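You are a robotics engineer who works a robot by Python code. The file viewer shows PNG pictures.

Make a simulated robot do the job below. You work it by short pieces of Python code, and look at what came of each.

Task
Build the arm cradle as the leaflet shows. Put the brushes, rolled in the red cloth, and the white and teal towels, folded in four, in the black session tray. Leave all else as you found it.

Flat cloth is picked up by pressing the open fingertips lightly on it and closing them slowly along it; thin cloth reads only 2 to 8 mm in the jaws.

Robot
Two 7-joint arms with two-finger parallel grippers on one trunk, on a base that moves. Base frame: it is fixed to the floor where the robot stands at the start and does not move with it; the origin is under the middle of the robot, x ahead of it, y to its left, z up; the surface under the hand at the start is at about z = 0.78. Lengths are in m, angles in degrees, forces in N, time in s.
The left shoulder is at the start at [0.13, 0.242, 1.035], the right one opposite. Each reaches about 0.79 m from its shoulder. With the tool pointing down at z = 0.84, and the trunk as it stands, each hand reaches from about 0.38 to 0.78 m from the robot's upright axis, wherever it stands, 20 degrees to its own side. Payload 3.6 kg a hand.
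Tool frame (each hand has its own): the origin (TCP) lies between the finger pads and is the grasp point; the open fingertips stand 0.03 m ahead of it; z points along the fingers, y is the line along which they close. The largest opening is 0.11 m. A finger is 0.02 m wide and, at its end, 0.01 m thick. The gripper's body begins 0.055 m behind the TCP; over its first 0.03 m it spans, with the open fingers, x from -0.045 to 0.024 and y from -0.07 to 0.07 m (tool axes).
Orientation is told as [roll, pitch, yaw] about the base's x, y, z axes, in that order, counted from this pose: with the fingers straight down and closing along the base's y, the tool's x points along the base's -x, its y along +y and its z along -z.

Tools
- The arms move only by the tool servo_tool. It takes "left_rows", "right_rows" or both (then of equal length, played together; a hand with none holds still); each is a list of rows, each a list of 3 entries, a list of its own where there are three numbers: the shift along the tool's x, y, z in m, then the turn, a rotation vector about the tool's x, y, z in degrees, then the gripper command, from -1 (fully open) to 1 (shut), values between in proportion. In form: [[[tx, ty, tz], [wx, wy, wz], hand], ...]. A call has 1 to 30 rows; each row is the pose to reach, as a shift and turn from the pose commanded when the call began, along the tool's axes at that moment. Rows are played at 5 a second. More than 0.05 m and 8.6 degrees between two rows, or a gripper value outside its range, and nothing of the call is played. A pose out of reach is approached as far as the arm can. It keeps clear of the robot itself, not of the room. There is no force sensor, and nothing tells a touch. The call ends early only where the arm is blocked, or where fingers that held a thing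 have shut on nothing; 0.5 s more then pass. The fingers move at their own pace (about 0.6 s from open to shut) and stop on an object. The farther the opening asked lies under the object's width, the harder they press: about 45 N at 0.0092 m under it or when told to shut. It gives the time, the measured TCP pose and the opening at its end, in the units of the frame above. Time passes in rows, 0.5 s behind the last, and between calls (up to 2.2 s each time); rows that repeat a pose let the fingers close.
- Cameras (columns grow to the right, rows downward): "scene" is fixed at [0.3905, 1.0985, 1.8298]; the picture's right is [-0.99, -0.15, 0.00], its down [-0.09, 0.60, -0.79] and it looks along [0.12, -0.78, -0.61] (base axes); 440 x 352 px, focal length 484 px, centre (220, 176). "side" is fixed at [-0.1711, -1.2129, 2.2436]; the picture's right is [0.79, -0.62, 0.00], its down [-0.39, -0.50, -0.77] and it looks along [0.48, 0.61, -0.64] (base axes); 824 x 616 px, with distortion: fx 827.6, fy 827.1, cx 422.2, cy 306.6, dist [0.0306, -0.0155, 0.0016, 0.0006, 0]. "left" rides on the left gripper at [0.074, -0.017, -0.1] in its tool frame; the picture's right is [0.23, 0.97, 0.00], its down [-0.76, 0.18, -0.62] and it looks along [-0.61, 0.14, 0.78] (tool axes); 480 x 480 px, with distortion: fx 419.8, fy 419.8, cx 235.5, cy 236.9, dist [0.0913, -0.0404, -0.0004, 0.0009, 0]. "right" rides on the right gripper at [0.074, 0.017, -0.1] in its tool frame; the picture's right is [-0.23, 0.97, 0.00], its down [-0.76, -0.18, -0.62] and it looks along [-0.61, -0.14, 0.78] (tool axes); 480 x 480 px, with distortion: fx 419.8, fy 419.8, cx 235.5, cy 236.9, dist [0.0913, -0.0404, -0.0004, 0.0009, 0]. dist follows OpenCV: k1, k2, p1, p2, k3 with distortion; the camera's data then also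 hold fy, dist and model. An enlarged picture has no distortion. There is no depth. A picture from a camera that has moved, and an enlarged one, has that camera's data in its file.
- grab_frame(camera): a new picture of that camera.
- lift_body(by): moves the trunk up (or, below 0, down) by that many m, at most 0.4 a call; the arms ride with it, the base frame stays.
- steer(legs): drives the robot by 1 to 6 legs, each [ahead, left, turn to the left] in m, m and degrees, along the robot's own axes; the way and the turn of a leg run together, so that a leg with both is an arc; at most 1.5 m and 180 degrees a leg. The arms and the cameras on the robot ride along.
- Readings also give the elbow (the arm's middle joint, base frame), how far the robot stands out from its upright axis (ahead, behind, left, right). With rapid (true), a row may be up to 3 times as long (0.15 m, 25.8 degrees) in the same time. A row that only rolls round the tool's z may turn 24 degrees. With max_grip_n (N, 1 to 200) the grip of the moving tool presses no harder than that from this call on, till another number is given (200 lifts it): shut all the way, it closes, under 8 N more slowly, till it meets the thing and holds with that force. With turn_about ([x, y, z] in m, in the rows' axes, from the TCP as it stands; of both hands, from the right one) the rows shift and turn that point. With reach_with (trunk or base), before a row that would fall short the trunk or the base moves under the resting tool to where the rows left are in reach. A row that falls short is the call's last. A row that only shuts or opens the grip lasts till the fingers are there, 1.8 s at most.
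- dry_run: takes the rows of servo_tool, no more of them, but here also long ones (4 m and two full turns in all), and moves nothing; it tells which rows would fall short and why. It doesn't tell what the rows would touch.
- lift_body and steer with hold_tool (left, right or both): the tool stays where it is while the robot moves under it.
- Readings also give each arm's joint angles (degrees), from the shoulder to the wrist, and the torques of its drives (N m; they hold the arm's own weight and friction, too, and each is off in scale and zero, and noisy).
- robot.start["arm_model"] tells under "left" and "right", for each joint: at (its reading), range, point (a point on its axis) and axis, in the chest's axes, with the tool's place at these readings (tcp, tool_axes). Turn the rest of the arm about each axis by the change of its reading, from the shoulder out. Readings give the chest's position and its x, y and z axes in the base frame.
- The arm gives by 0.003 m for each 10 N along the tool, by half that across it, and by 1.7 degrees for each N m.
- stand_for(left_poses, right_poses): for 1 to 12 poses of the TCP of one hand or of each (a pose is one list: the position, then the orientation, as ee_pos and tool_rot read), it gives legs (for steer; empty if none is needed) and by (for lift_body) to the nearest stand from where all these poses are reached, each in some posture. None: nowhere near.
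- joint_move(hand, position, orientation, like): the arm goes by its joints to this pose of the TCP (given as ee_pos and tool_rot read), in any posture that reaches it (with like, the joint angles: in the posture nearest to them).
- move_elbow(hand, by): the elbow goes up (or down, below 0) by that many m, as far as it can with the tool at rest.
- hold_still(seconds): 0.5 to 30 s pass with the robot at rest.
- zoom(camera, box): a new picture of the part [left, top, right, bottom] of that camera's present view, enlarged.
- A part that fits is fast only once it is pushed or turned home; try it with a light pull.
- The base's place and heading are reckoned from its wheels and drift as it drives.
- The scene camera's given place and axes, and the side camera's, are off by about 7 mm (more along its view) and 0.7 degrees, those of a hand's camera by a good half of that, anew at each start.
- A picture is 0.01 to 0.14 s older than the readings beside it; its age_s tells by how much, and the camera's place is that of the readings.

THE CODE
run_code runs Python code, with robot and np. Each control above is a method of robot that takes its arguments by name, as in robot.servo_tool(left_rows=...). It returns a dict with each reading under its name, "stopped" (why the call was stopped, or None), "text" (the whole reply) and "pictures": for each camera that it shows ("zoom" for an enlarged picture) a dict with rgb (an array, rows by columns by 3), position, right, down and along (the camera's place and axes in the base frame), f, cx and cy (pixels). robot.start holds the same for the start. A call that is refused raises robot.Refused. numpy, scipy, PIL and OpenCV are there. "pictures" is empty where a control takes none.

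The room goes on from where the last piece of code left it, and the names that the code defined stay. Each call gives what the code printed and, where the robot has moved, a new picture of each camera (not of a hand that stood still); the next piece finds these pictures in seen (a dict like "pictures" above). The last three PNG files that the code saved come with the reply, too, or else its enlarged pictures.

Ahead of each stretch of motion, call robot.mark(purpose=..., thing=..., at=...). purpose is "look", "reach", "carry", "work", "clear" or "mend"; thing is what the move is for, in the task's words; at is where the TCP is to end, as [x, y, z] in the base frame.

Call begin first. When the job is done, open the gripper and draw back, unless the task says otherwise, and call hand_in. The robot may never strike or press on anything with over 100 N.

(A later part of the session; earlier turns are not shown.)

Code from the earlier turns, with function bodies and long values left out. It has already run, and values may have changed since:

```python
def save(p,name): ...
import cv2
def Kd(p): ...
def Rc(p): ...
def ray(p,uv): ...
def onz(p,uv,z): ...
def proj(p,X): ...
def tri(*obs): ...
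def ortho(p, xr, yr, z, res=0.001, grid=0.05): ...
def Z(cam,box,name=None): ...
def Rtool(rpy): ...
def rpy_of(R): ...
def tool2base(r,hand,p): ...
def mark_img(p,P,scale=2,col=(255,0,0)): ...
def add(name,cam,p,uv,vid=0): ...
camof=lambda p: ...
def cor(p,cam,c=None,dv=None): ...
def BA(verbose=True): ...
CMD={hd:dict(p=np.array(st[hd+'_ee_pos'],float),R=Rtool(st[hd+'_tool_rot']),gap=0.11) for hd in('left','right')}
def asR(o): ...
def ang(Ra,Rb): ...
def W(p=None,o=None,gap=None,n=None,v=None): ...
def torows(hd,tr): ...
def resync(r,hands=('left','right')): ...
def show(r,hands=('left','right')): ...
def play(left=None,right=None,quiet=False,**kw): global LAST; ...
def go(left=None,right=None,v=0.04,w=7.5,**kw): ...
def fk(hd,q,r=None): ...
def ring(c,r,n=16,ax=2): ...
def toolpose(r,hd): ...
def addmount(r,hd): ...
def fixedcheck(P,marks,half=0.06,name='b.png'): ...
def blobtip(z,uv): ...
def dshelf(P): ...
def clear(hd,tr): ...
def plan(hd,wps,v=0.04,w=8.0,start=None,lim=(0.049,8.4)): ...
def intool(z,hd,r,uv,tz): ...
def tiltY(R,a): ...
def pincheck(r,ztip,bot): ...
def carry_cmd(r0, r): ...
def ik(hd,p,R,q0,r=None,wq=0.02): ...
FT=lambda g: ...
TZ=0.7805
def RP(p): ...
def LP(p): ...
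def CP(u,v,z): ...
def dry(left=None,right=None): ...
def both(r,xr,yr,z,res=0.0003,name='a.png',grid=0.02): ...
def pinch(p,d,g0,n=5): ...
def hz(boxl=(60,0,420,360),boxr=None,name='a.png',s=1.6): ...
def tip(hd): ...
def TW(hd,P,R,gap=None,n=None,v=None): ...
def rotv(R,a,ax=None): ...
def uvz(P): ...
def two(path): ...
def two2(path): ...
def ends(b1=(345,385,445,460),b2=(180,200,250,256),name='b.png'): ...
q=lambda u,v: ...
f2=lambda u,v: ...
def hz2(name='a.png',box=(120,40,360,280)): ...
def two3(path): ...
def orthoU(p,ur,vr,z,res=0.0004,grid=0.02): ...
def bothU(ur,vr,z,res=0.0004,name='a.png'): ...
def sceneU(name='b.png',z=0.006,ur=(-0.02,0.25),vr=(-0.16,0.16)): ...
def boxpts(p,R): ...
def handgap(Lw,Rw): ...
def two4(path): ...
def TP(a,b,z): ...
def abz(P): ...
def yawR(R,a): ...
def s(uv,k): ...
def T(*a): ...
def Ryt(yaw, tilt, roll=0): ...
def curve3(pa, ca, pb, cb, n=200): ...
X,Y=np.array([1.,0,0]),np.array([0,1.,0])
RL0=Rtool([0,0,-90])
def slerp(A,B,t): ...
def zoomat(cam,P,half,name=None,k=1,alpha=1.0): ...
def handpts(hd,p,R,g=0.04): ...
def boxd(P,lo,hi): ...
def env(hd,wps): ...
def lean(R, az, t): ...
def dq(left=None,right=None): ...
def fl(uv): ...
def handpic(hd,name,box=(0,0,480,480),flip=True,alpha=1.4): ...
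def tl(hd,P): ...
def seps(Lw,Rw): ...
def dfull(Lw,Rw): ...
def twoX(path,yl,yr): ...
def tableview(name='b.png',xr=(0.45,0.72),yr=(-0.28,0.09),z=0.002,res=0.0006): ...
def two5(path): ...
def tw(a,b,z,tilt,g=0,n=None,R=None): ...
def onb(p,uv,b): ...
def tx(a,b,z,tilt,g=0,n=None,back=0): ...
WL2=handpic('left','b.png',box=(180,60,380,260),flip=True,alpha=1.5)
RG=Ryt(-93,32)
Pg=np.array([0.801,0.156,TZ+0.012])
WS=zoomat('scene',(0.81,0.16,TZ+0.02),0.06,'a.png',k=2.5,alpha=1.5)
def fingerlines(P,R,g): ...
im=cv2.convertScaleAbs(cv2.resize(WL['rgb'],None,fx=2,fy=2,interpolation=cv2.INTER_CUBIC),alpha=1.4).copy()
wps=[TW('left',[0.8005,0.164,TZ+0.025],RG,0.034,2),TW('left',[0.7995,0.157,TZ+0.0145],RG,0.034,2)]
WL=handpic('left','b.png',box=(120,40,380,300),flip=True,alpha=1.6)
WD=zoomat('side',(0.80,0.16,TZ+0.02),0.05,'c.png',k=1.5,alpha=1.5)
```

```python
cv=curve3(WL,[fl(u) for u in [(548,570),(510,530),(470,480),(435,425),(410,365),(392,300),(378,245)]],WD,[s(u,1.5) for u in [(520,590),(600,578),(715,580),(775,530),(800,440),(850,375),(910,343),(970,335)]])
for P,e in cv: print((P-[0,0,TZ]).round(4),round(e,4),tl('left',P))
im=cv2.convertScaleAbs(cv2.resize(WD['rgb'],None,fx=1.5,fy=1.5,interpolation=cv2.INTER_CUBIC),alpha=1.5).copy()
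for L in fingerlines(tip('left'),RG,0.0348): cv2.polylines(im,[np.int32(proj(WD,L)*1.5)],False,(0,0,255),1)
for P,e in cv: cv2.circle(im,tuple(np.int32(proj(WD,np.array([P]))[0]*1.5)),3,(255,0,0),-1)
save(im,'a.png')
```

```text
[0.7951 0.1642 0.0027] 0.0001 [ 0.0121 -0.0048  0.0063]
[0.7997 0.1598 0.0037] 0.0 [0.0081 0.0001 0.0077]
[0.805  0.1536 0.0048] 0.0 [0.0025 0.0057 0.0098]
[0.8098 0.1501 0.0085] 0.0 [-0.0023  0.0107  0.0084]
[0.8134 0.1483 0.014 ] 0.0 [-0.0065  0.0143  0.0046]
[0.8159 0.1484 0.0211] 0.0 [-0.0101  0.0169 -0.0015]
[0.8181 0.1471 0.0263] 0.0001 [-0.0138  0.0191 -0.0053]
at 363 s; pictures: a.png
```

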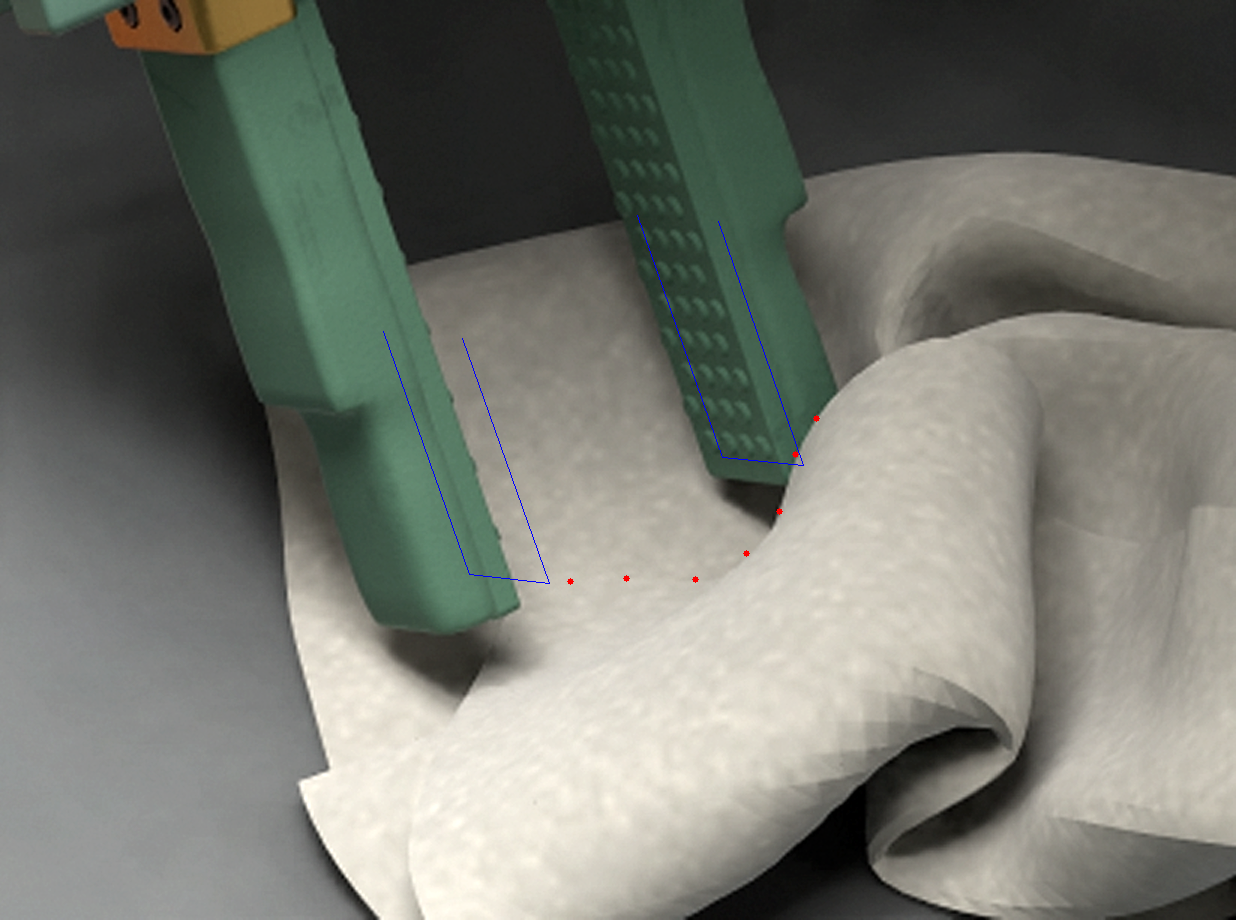

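```python
wps=[TW('left',[0.8045,0.157,TZ+0.0145],RG,0.044,3)]
print(dq(wps)[:160])
robot.mark(purpose='reach',thing='white towel',at=list(wps[-1]['p']))
r=go(left=wps)
WL=handpic('left','b.png',box=(120,40,380,300),flip=True,alpha=1.6)
WD=zoomat('side',(0.80,0.16,TZ+0.02),0.05,'c.png',k=1.5,alpha=1.5)
```

```text
every row is in reach
left pos [0.8043, 0.1716, 0.8219] err mm [-0.  -0.3 -0. ] rot [-0.1, -32.0, -93.0] gap 0.0438 
   q [78.8, 16.8, -62.5, 32.4, 122.1, -94.5, -57.8] tq [17.9, 0.36, 4.86, 1.82, 0.52, 0.13, 0.09] elb [0.527, 0.3071, 1.0351]
t 363.9 chest [0.2192, -0.0002, 1.1413] base [0.1508, 0.001, 0.3] stopped None
at 364 s; pictures: scene, left, side, b.png, c.png
```

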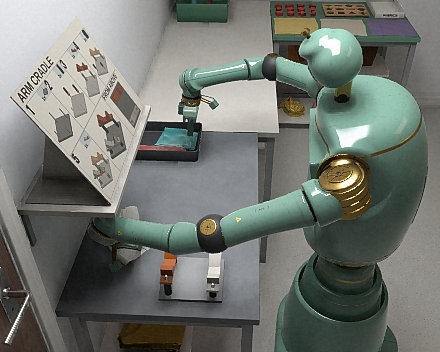

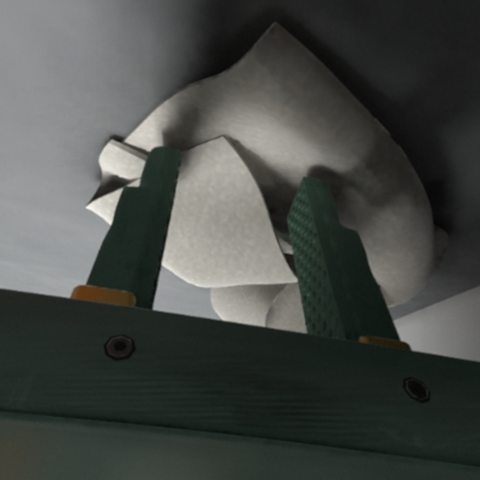

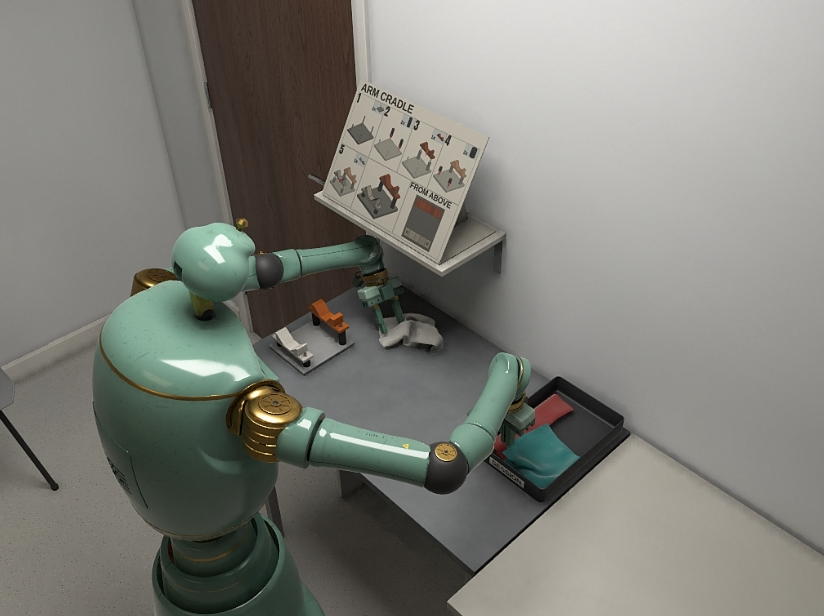

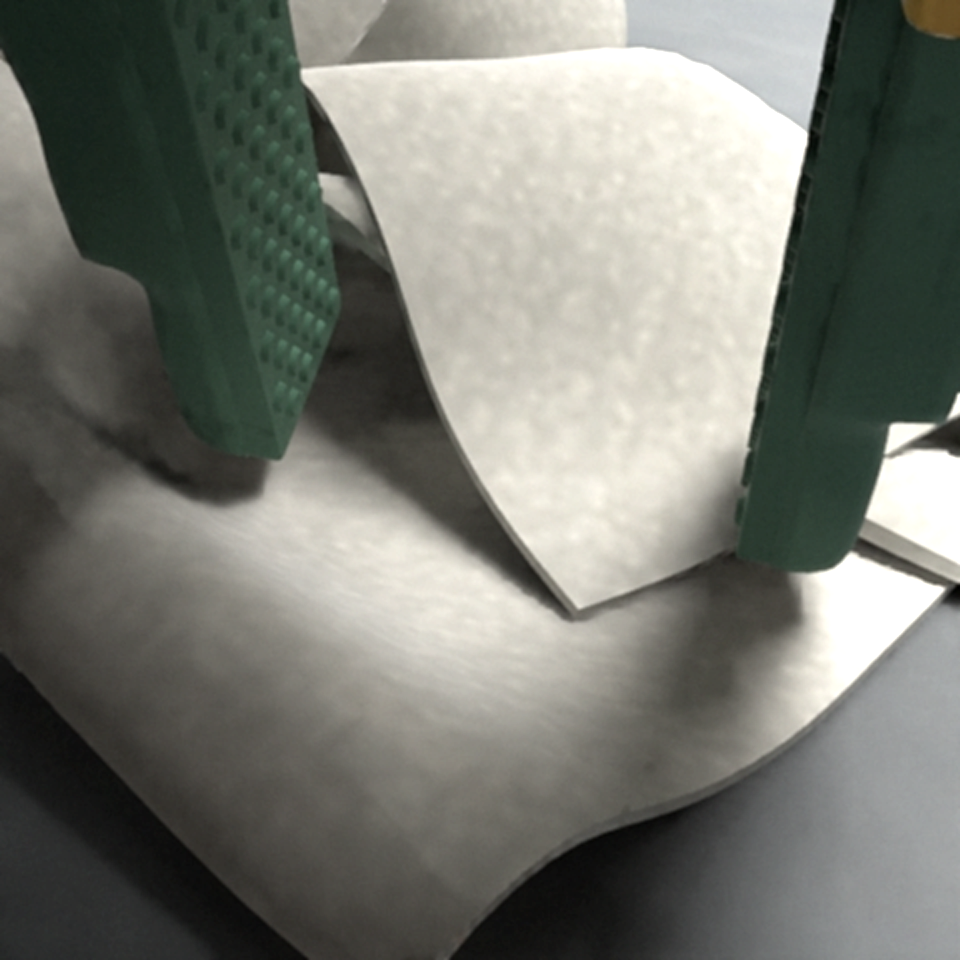

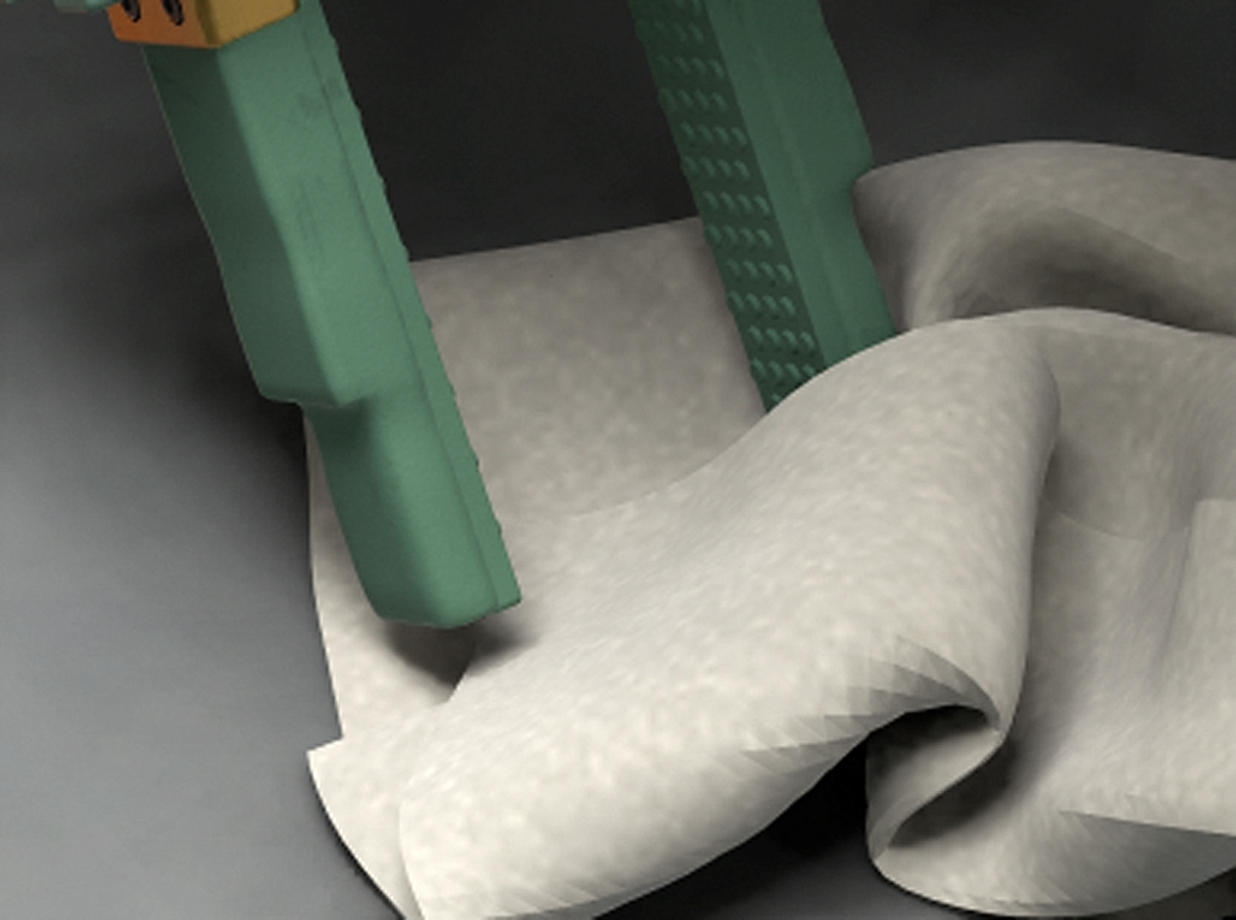

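```python
# shift the side picture's calibration so that the modelled fingers coincide with the seen ones
D2=dict(WD);o1=onz(WD,s((520,607),1.5),TZ+0.02);o2=onz(WD,s((549,583),1.5),TZ+0.02);D2['position']=np.array(WD['position'])+(o2-o1);print(o2-o1)
cv=curve3(WL,[fl(u) for u in [(578,610),(530,555),(485,490),(448,420),(420,350),(395,270),(370,200),(340,135),(305,80)]],D2,[s(u,1.5) for u in [(540,518),(600,512),(680,482),(770,412),(830,365),(910,332),(1000,318),(1040,335)]])
for P,e in cv: print((P-[0,0,TZ]).round(4),round(e,4),tl('left',P))
WLa=WL
```

```text
[0.00500521 0.00123402 0.        ]
[0.7986 0.1727 0.0065] 0.0025 [ 0.0173 -0.0068 -0.0014]
[0.8015 0.1704 0.0085] 0.0 [ 0.0144 -0.0037 -0.002 ]
[0.8069 0.1649 0.0111] 0.0001 [ 0.0086  0.002  -0.0014]
[0.812  0.1599 0.0151] 0.0 [ 0.0024  0.0073 -0.0022]
[0.816  0.1565 0.0204] 0.0 [-0.003   0.0115 -0.005 ]
[0.8201 0.1524 0.0266] 0.0 [-0.0097  0.0158 -0.0083]
[0.8239 0.1488 0.0322] 0.0001 [-0.0154  0.0198 -0.0112]
[0.8287 0.1441 0.0369] 0.0 [-0.0218  0.0248 -0.0128]
[0.8343 0.1385 0.0405] 0.0 [-0.0281  0.0307 -0.0131]
at 364 s; pictures: none, as the robot has not moved
```

```python
wps=[TW('left',[0.805,0.1515,TZ+0.0125],RG,0.044,2)]
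wps2=[TW('left',[0.805,0.151,TZ+0.012],RG,0.02,4)]
print(dq(wps+wps2)[:160])
robot.mark(purpose='reach',thing='white towel',at=list(wps2[-1]['p']))
r=go(left=wps+wps2)
WL=handpic('left','b.png',box=(120,40,380,300),flip=True,alpha=1.6)
WD=zoomat('side',(0.80,0.16,TZ+0.02),0.05,'c.png',k=1.5,alpha=1.5)
```

```text
every row is in reach
left pos [0.8051, 0.1656, 0.8191] err mm [ 0.3 -0.3 -0.3] rot [-0.3, -31.9, -92.9] gap 0.0197 
   q [79.0, 15.4, -62.4, 30.4, 121.7, -94.2, -58.4] tq [17.61, 1.08, 4.38, 2.08, 0.47, 0.2, 0.13] elb [0.529, 0.2991, 1.035]
t 366.3 chest [0.2193, -0.0003, 1.1412] base [0.1508, 0.001, 0.3] stopped None
at 366 s; pictures: scene, left, side, b.png, c.png
```

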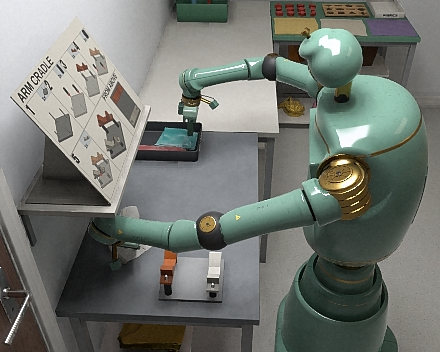

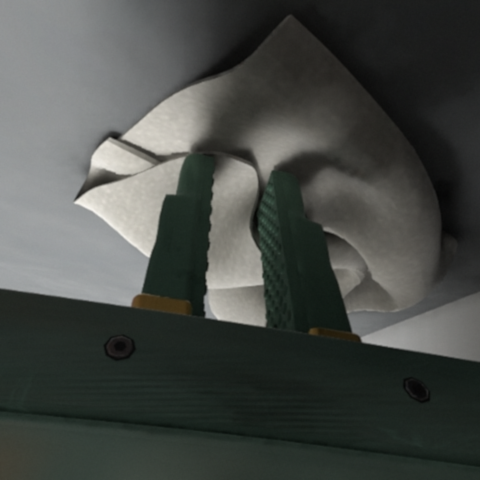

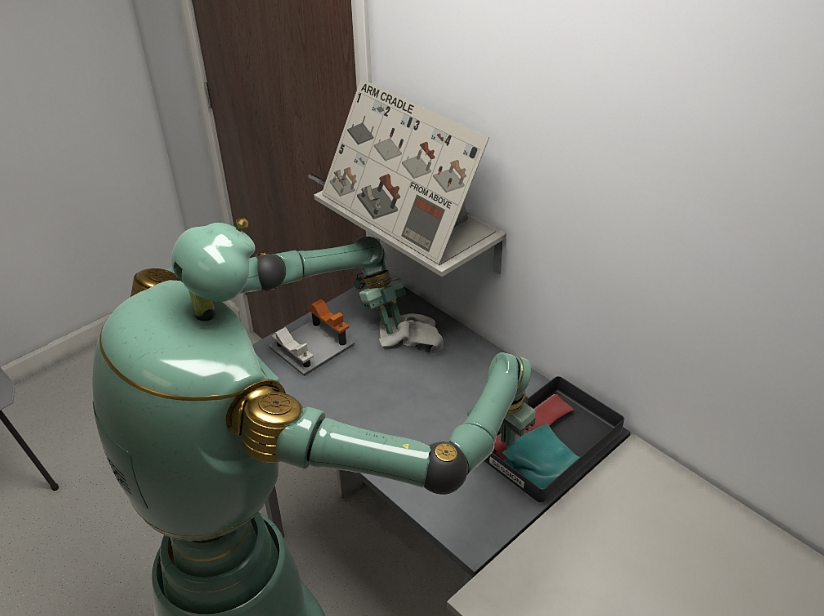

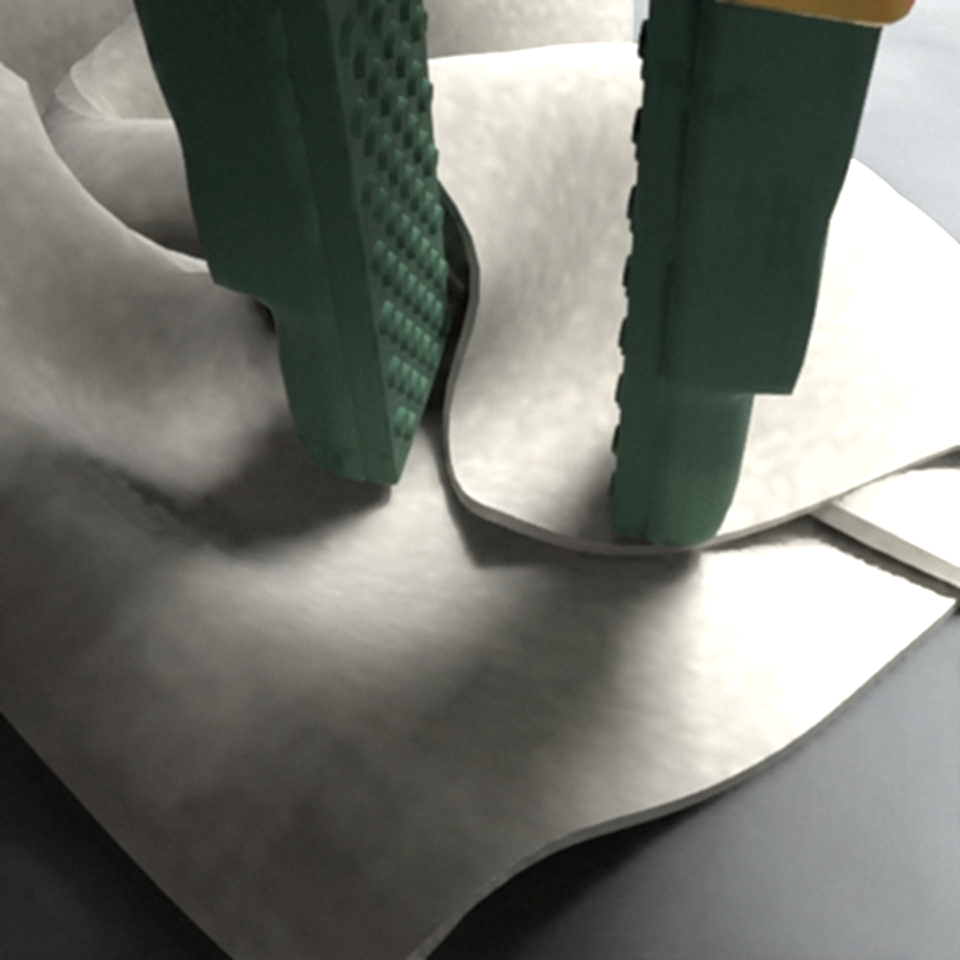

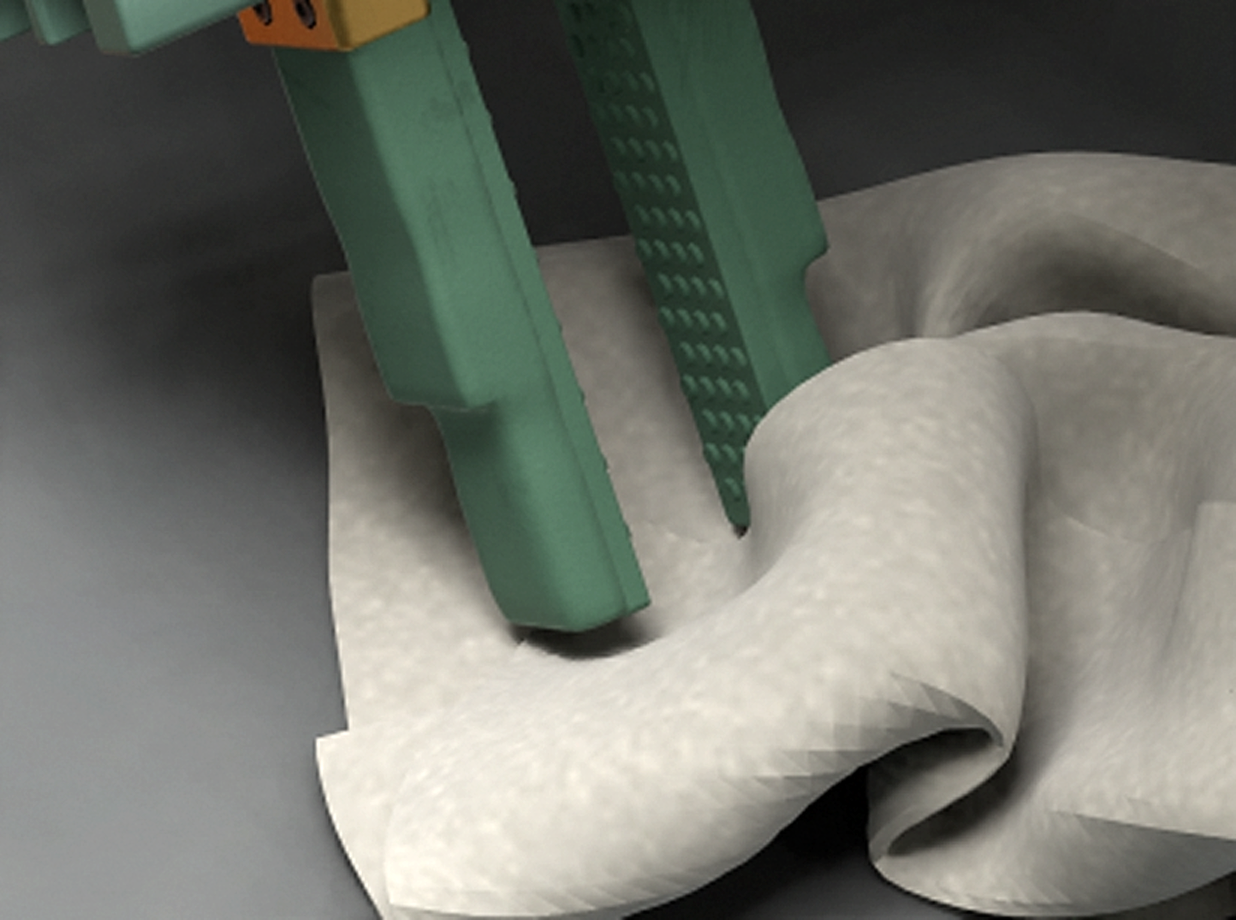

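```python
wps2=[TW('left',[0.803,0.1495,TZ+0.0115],RG,0.010,3),TW('left',[0.802,0.1495,TZ+0.0115],RG,0.0,3),W(gap=0.0,n=2)]
robot.mark(purpose='reach',thing='white towel',at=list(wps2[1]['p']))
r=go(left=wps2)
WL=handpic('left','b.png',box=(120,40,380,300),flip=True,alpha=1.6)
WD=zoomat('side',(0.80,0.16,TZ+0.02),0.05,'c.png',k=1.5,alpha=1.5)
```

```text
left pos [0.8019, 0.1643, 0.8186] err mm [ 0.1 -0.1 -0.3] rot [0.1, -32.0, -93.2] gap 0.002 
   q [77.9, 17.2, -62.5, 34.9, 121.2, -93.2, -56.7] tq [16.99, 0.32, 4.38, 1.82, 0.38, 0.03, 0.15] elb [0.5251, 0.3089, 1.0301]
t 369.3 chest [0.2193, -0.0004, 1.1413] base [0.1508, 0.001, 0.3] stopped None
at 369 s; pictures: scene, left, side, b.png, c.png
```

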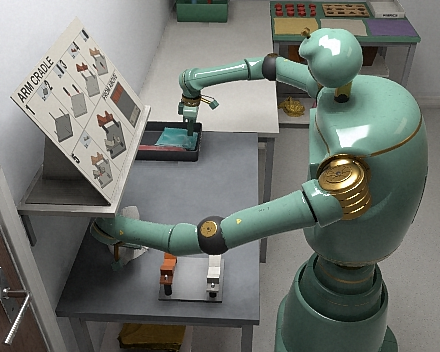

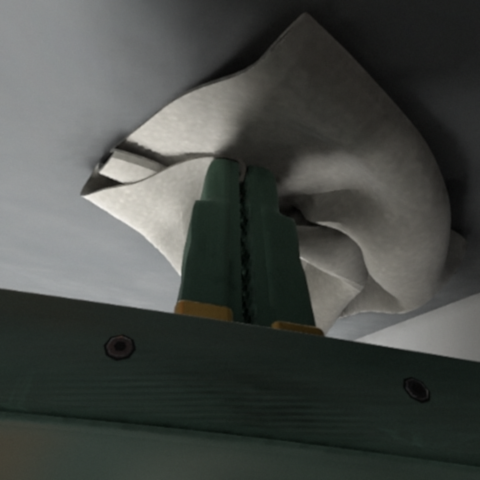

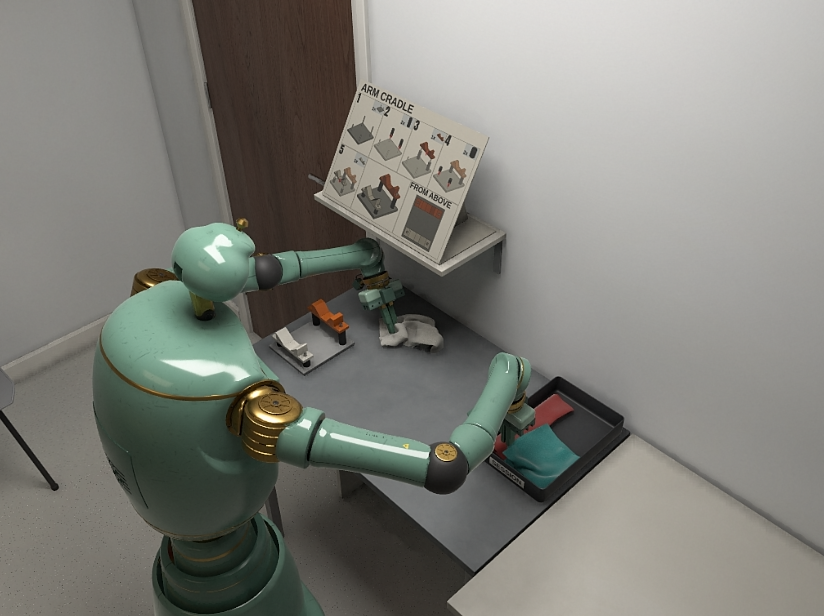

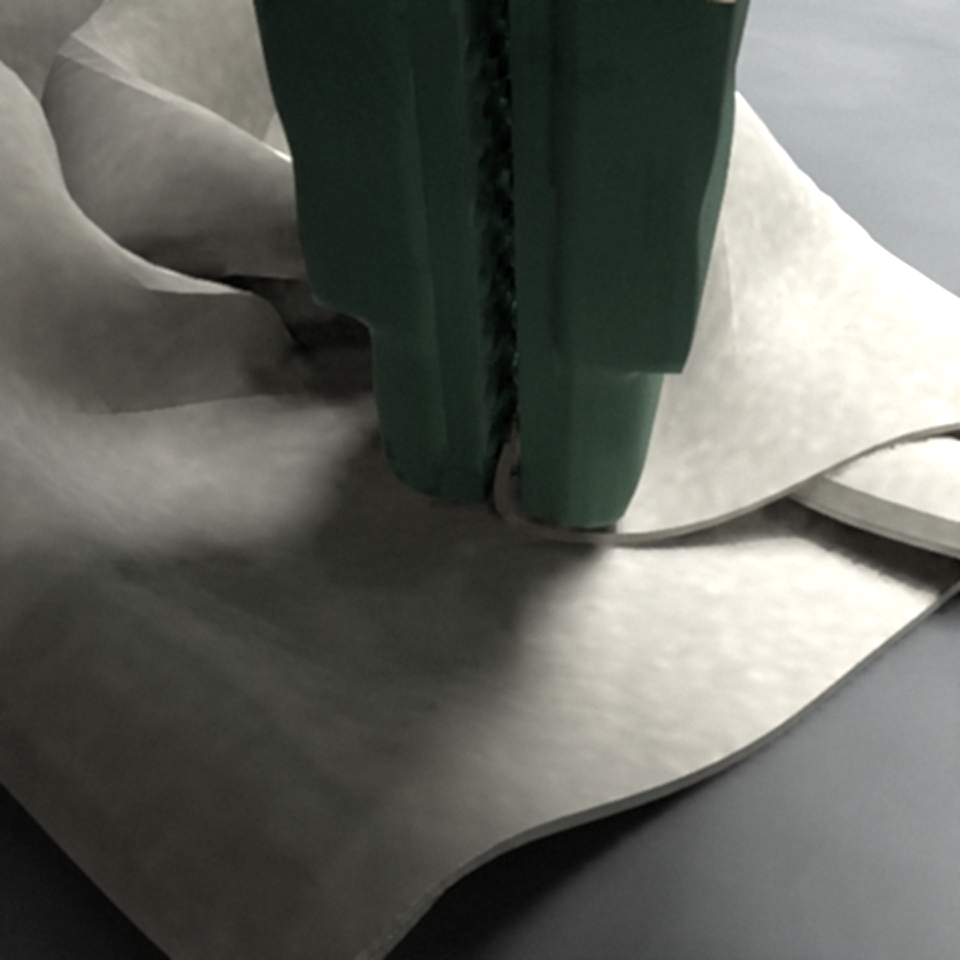

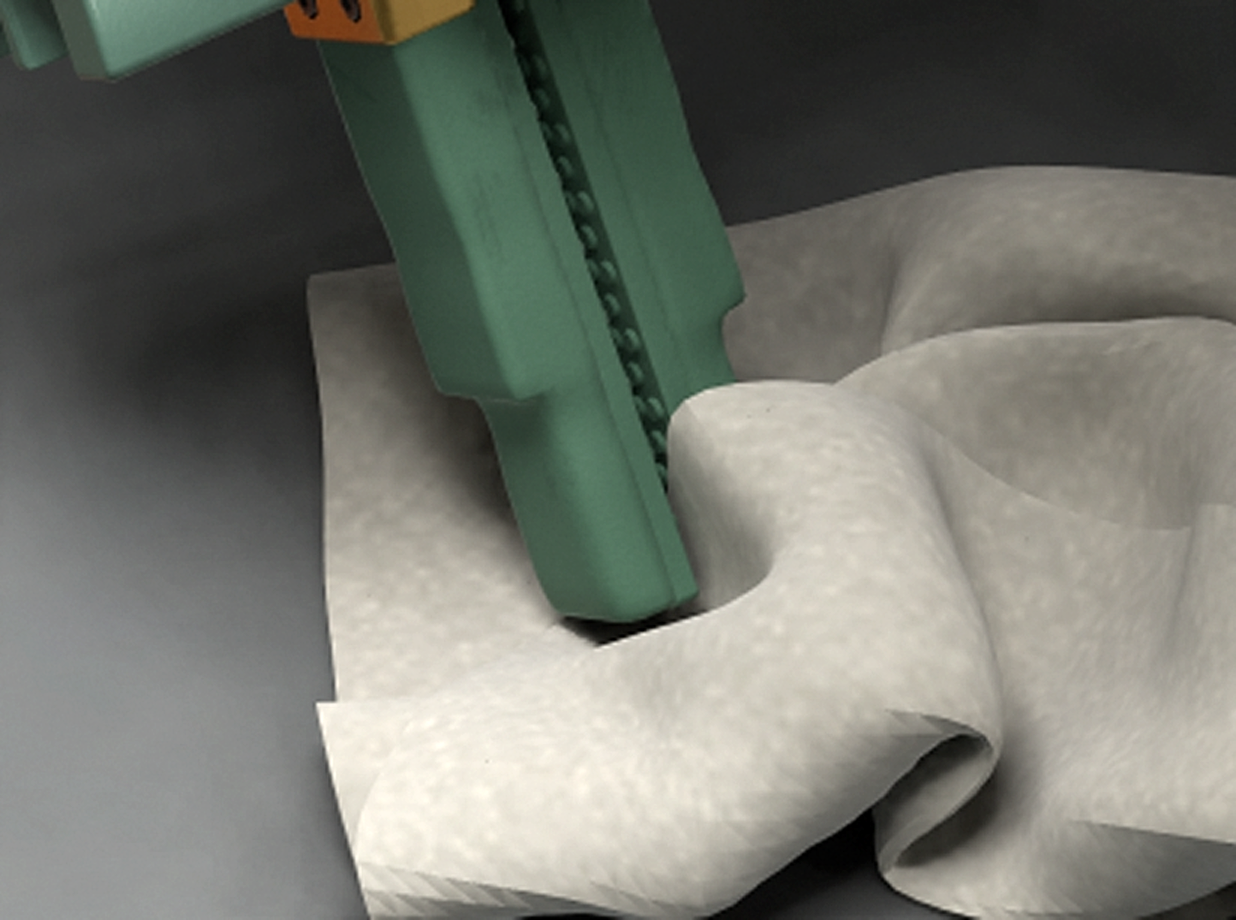

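```python
RH=rotv(RL0,-26,Y)
Lw=[TW('left',[0.785,0.115,TZ+0.055],RG,0,3),TW('left',[0.74,0.06,TZ+0.09],slerp(RG,RH,0.2),0,3),TW('left',[0.685,0.025,TZ+0.14],slerp(RG,RH,0.5),0,3),TW('left',[0.65,0.02,TZ+0.24],slerp(RG,RH,0.8),0,4),TW('left',[0.645,0.02,TZ+0.37],RH,0,5)]
Rs=Ryt(75,66);R0r=CMD['right']['R']
Rw=[TW('right',[0.70,-0.345,TZ+0.115],slerp(R0r,Rs,0.15),0.02,3),TW('right',[0.65,-0.28,TZ+0.14],slerp(R0r,Rs,0.55),0.03,7),TW('right',[0.615,-0.19,TZ+0.13],Rs,0.04,8)]
print(dfull(Lw,Rw)[:400]);o=env('left',Lw);print(o.round(3)[:,[0,3]].T);env('right',Rw);print(handgap(Lw,Rw),len(plan('left',Lw)),len(plan('right',Rw)))
```

```text
every row is in reach
left min cradle 0.030 table 0.021 tray 0.324 shelf 0.006
[[0.034 0.03  0.031 0.032 0.047 0.058 0.08  0.102 0.123 0.143 0.157 0.173
  0.192 0.212 0.233 0.255 0.277 0.301]
 [0.075 0.06  0.046 0.031 0.016 0.006 0.011 0.04  0.059 0.057 0.062 0.067
  0.075 0.078 0.081 0.085 0.088 0.091]]
right min cradle 0.341 table 0.087 tray 0.037 shelf 0.233
[0.44  0.426 0.412 0.384 0.357 0.33  0.308 0.286 0.266 0.258 0.25  0.244
 0.242 0.247 0.255 0.267 0.282 0.299] 18 18
at 369 s; pictures: scene, side
```

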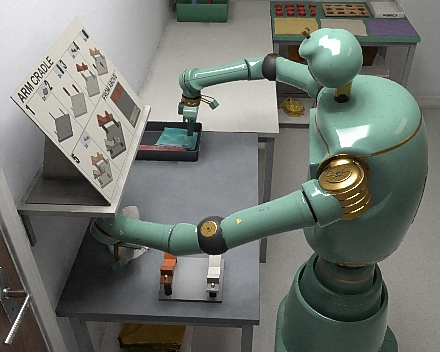

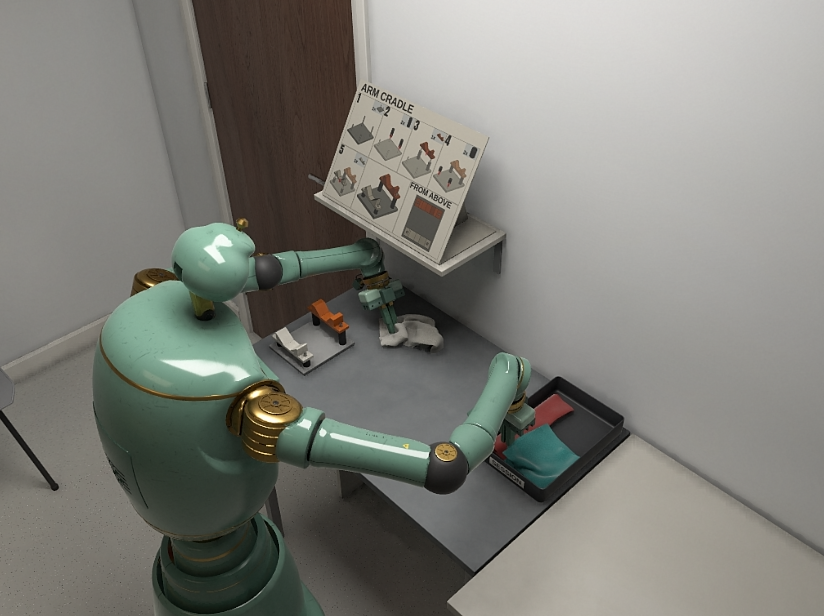

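```python
Lw=[TW('left',[0.785,0.11,TZ+0.045],RG,0,3),TW('left',[0.735,0.05,TZ+0.06],slerp(RG,RH,0.2),0,3),TW('left',[0.678,0.015,TZ+0.105],slerp(RG,RH,0.5),0,3),TW('left',[0.65,0.015,TZ+0.22],slerp(RG,RH,0.8),0,4),TW('left',[0.645,0.02,TZ+0.37],RH,0,6)]
Rw=[TW('right',[0.70,-0.345,TZ+0.115],slerp(R0r,Rs,0.15),0.02,3),TW('right',[0.65,-0.28,TZ+0.14],slerp(R0r,Rs,0.55),0.03,7),TW('right',[0.615,-0.19,TZ+0.13],Rs,0.04,9)]
t=dfull(Lw,Rw);print(t[:300]);o=env('left',Lw);print(o.round(3)[:,[0,3]].T)
assert 'every row' in t and o[:,3].min()>0.025 and o[:,0].min()>0.02
robot.mark(purpose='work',thing='white towel',at=list(Lw[-1]['p']))
r=go(Lw,Rw)
HS=zoomat('scene',(0.645,0.02,TZ+0.19),0.19,'a.png',k=2.5,alpha=1.2)
HD=zoomat('side',(0.645,0.02,TZ+0.19),0.19,'b.png',k=1.5,alpha=1.3)
HR=handpic('right','c.png',flip=True,alpha=1.2)
```

```text
every row is in reach
left min cradle 0.016 table 0.017 tray 0.307 shelf 0.032
[[0.034 0.029 0.026 0.016 0.028 0.028 0.048 0.068 0.09  0.122 0.149 0.164
  0.181 0.198 0.217 0.237 0.257 0.279 0.301]
 [0.078 0.067 0.056 0.047 0.039 0.035 0.032 0.052 0.082 0.079 0.073 0.076
  0.077 0.078 0.081 0.083 0.086 0.089 0.091]]
Traceback (most recent call last):
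  File "code194", line 5, in <module>
    assert 'every row' in t and o[:,3].min()>0.025 and o[:,0].min()>0.02
           ^^^^^^^^^^^^^^^^^^^^^^^^^^^^^^^^^^^^^^^^^^^^^^^^^^^^^^^^^^^^^
AssertionError
at 369 s; pictures: scene, side
```

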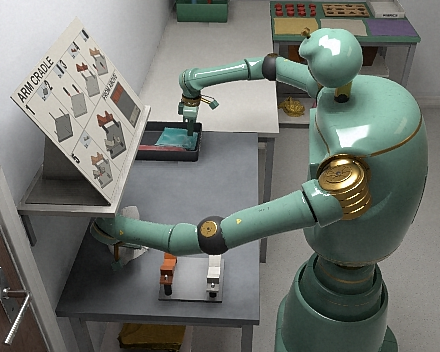

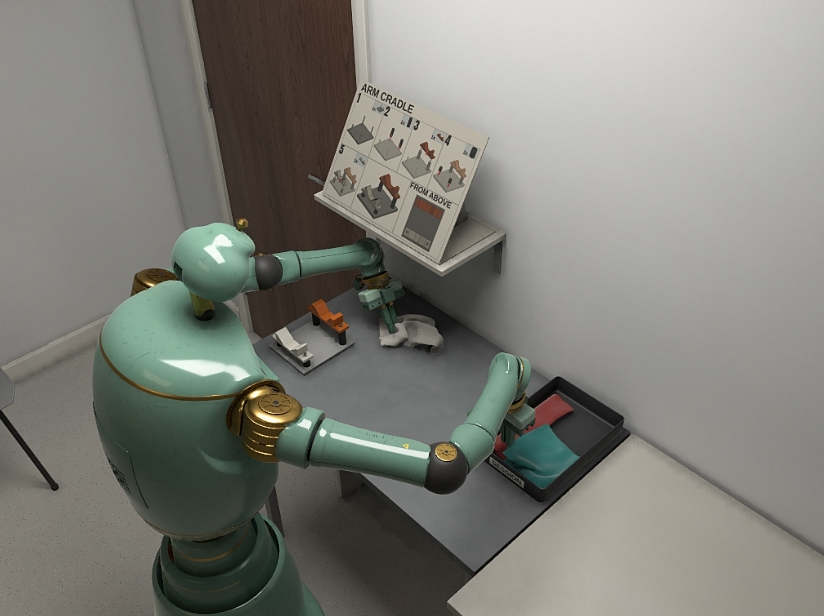

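```python
Lw=[TW('left',[0.792,0.095,TZ+0.05],RG,0,3),TW('left',[0.745,0.025,TZ+0.062],slerp(RG,RH,0.2),0,3),TW('left',[0.683,0.0,TZ+0.105],slerp(RG,RH,0.5),0,3),TW('left',[0.65,0.008,TZ+0.22],slerp(RG,RH,0.8),0,4),TW('left',[0.645,0.02,TZ+0.37],RH,0,6)]
t=dfull(Lw,Rw);print(t[:300]);o=env('left',Lw);print(o.round(3)[:,[0,3]].T,handgap(Lw,Rw).min())
assert 'every row' in t and o[:,3].min()>0.025 and o[:,0].min()>0.022
robot.mark(purpose='work',thing='white towel',at=list(Lw[-1]['p']))
r=go(Lw,Rw)
HS=zoomat('scene',(0.645,0.02,TZ+0.19),0.19,'a.png',k=2.5,alpha=1.2)
HD=zoomat('side',(0.645,0.02,TZ+0.19),0.19,'b.png',k=1.5,alpha=1.3)
HR=handpic('right','c.png',flip=True,alpha=1.2)
```

```text
every row is in reach
left min cradle 0.032 table 0.019 tray 0.292 shelf 0.028
[[0.036 0.034 0.034 0.032 0.037 0.032 0.05  0.072 0.094 0.125 0.155 0.171
  0.187 0.202 0.22  0.239 0.258 0.279 0.301]
 [0.076 0.063 0.051 0.043 0.036 0.032 0.028 0.047 0.078 0.077 0.072 0.076
  0.078 0.078 0.081 0.084 0.086 0.089 0.091]] 0.227
left pos [0.631, 0.019, 1.1795] err mm [0.2 0.  0.5] rot [26.0, 0.2, -90.0] gap 0.002 
   q [132.2, 16.0, -85.9, 98.5, 134.7, -116.6, 31.8] tq [12.0, 1.05, 6.98, -3.26, -0.47, -0.2, 0.14] elb [0.501, 0.2999, 1.298]
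right pos [0.6072, -0.222, 0.9198] err mm [-0.7 -0.5  0.4] rot [-0.3, -66.1, 75.2] gap 0.0389 
   q [50.2, 74.1, -58.1, 112.8, 148.4, -44.5, -65.9] tq [7.86, 8.35, 8.15, 0.85, 0.26, 0.33, 0.14] elb [0.3201, -0.535, 1.062]
t 373.6 chest [0.2196, -0.0004, 1.1407] base [0.1508, 0.001, 0.3] stopped None
at 375 s; pictures: scene, right, left, side, a.png, b.png, c.png
```

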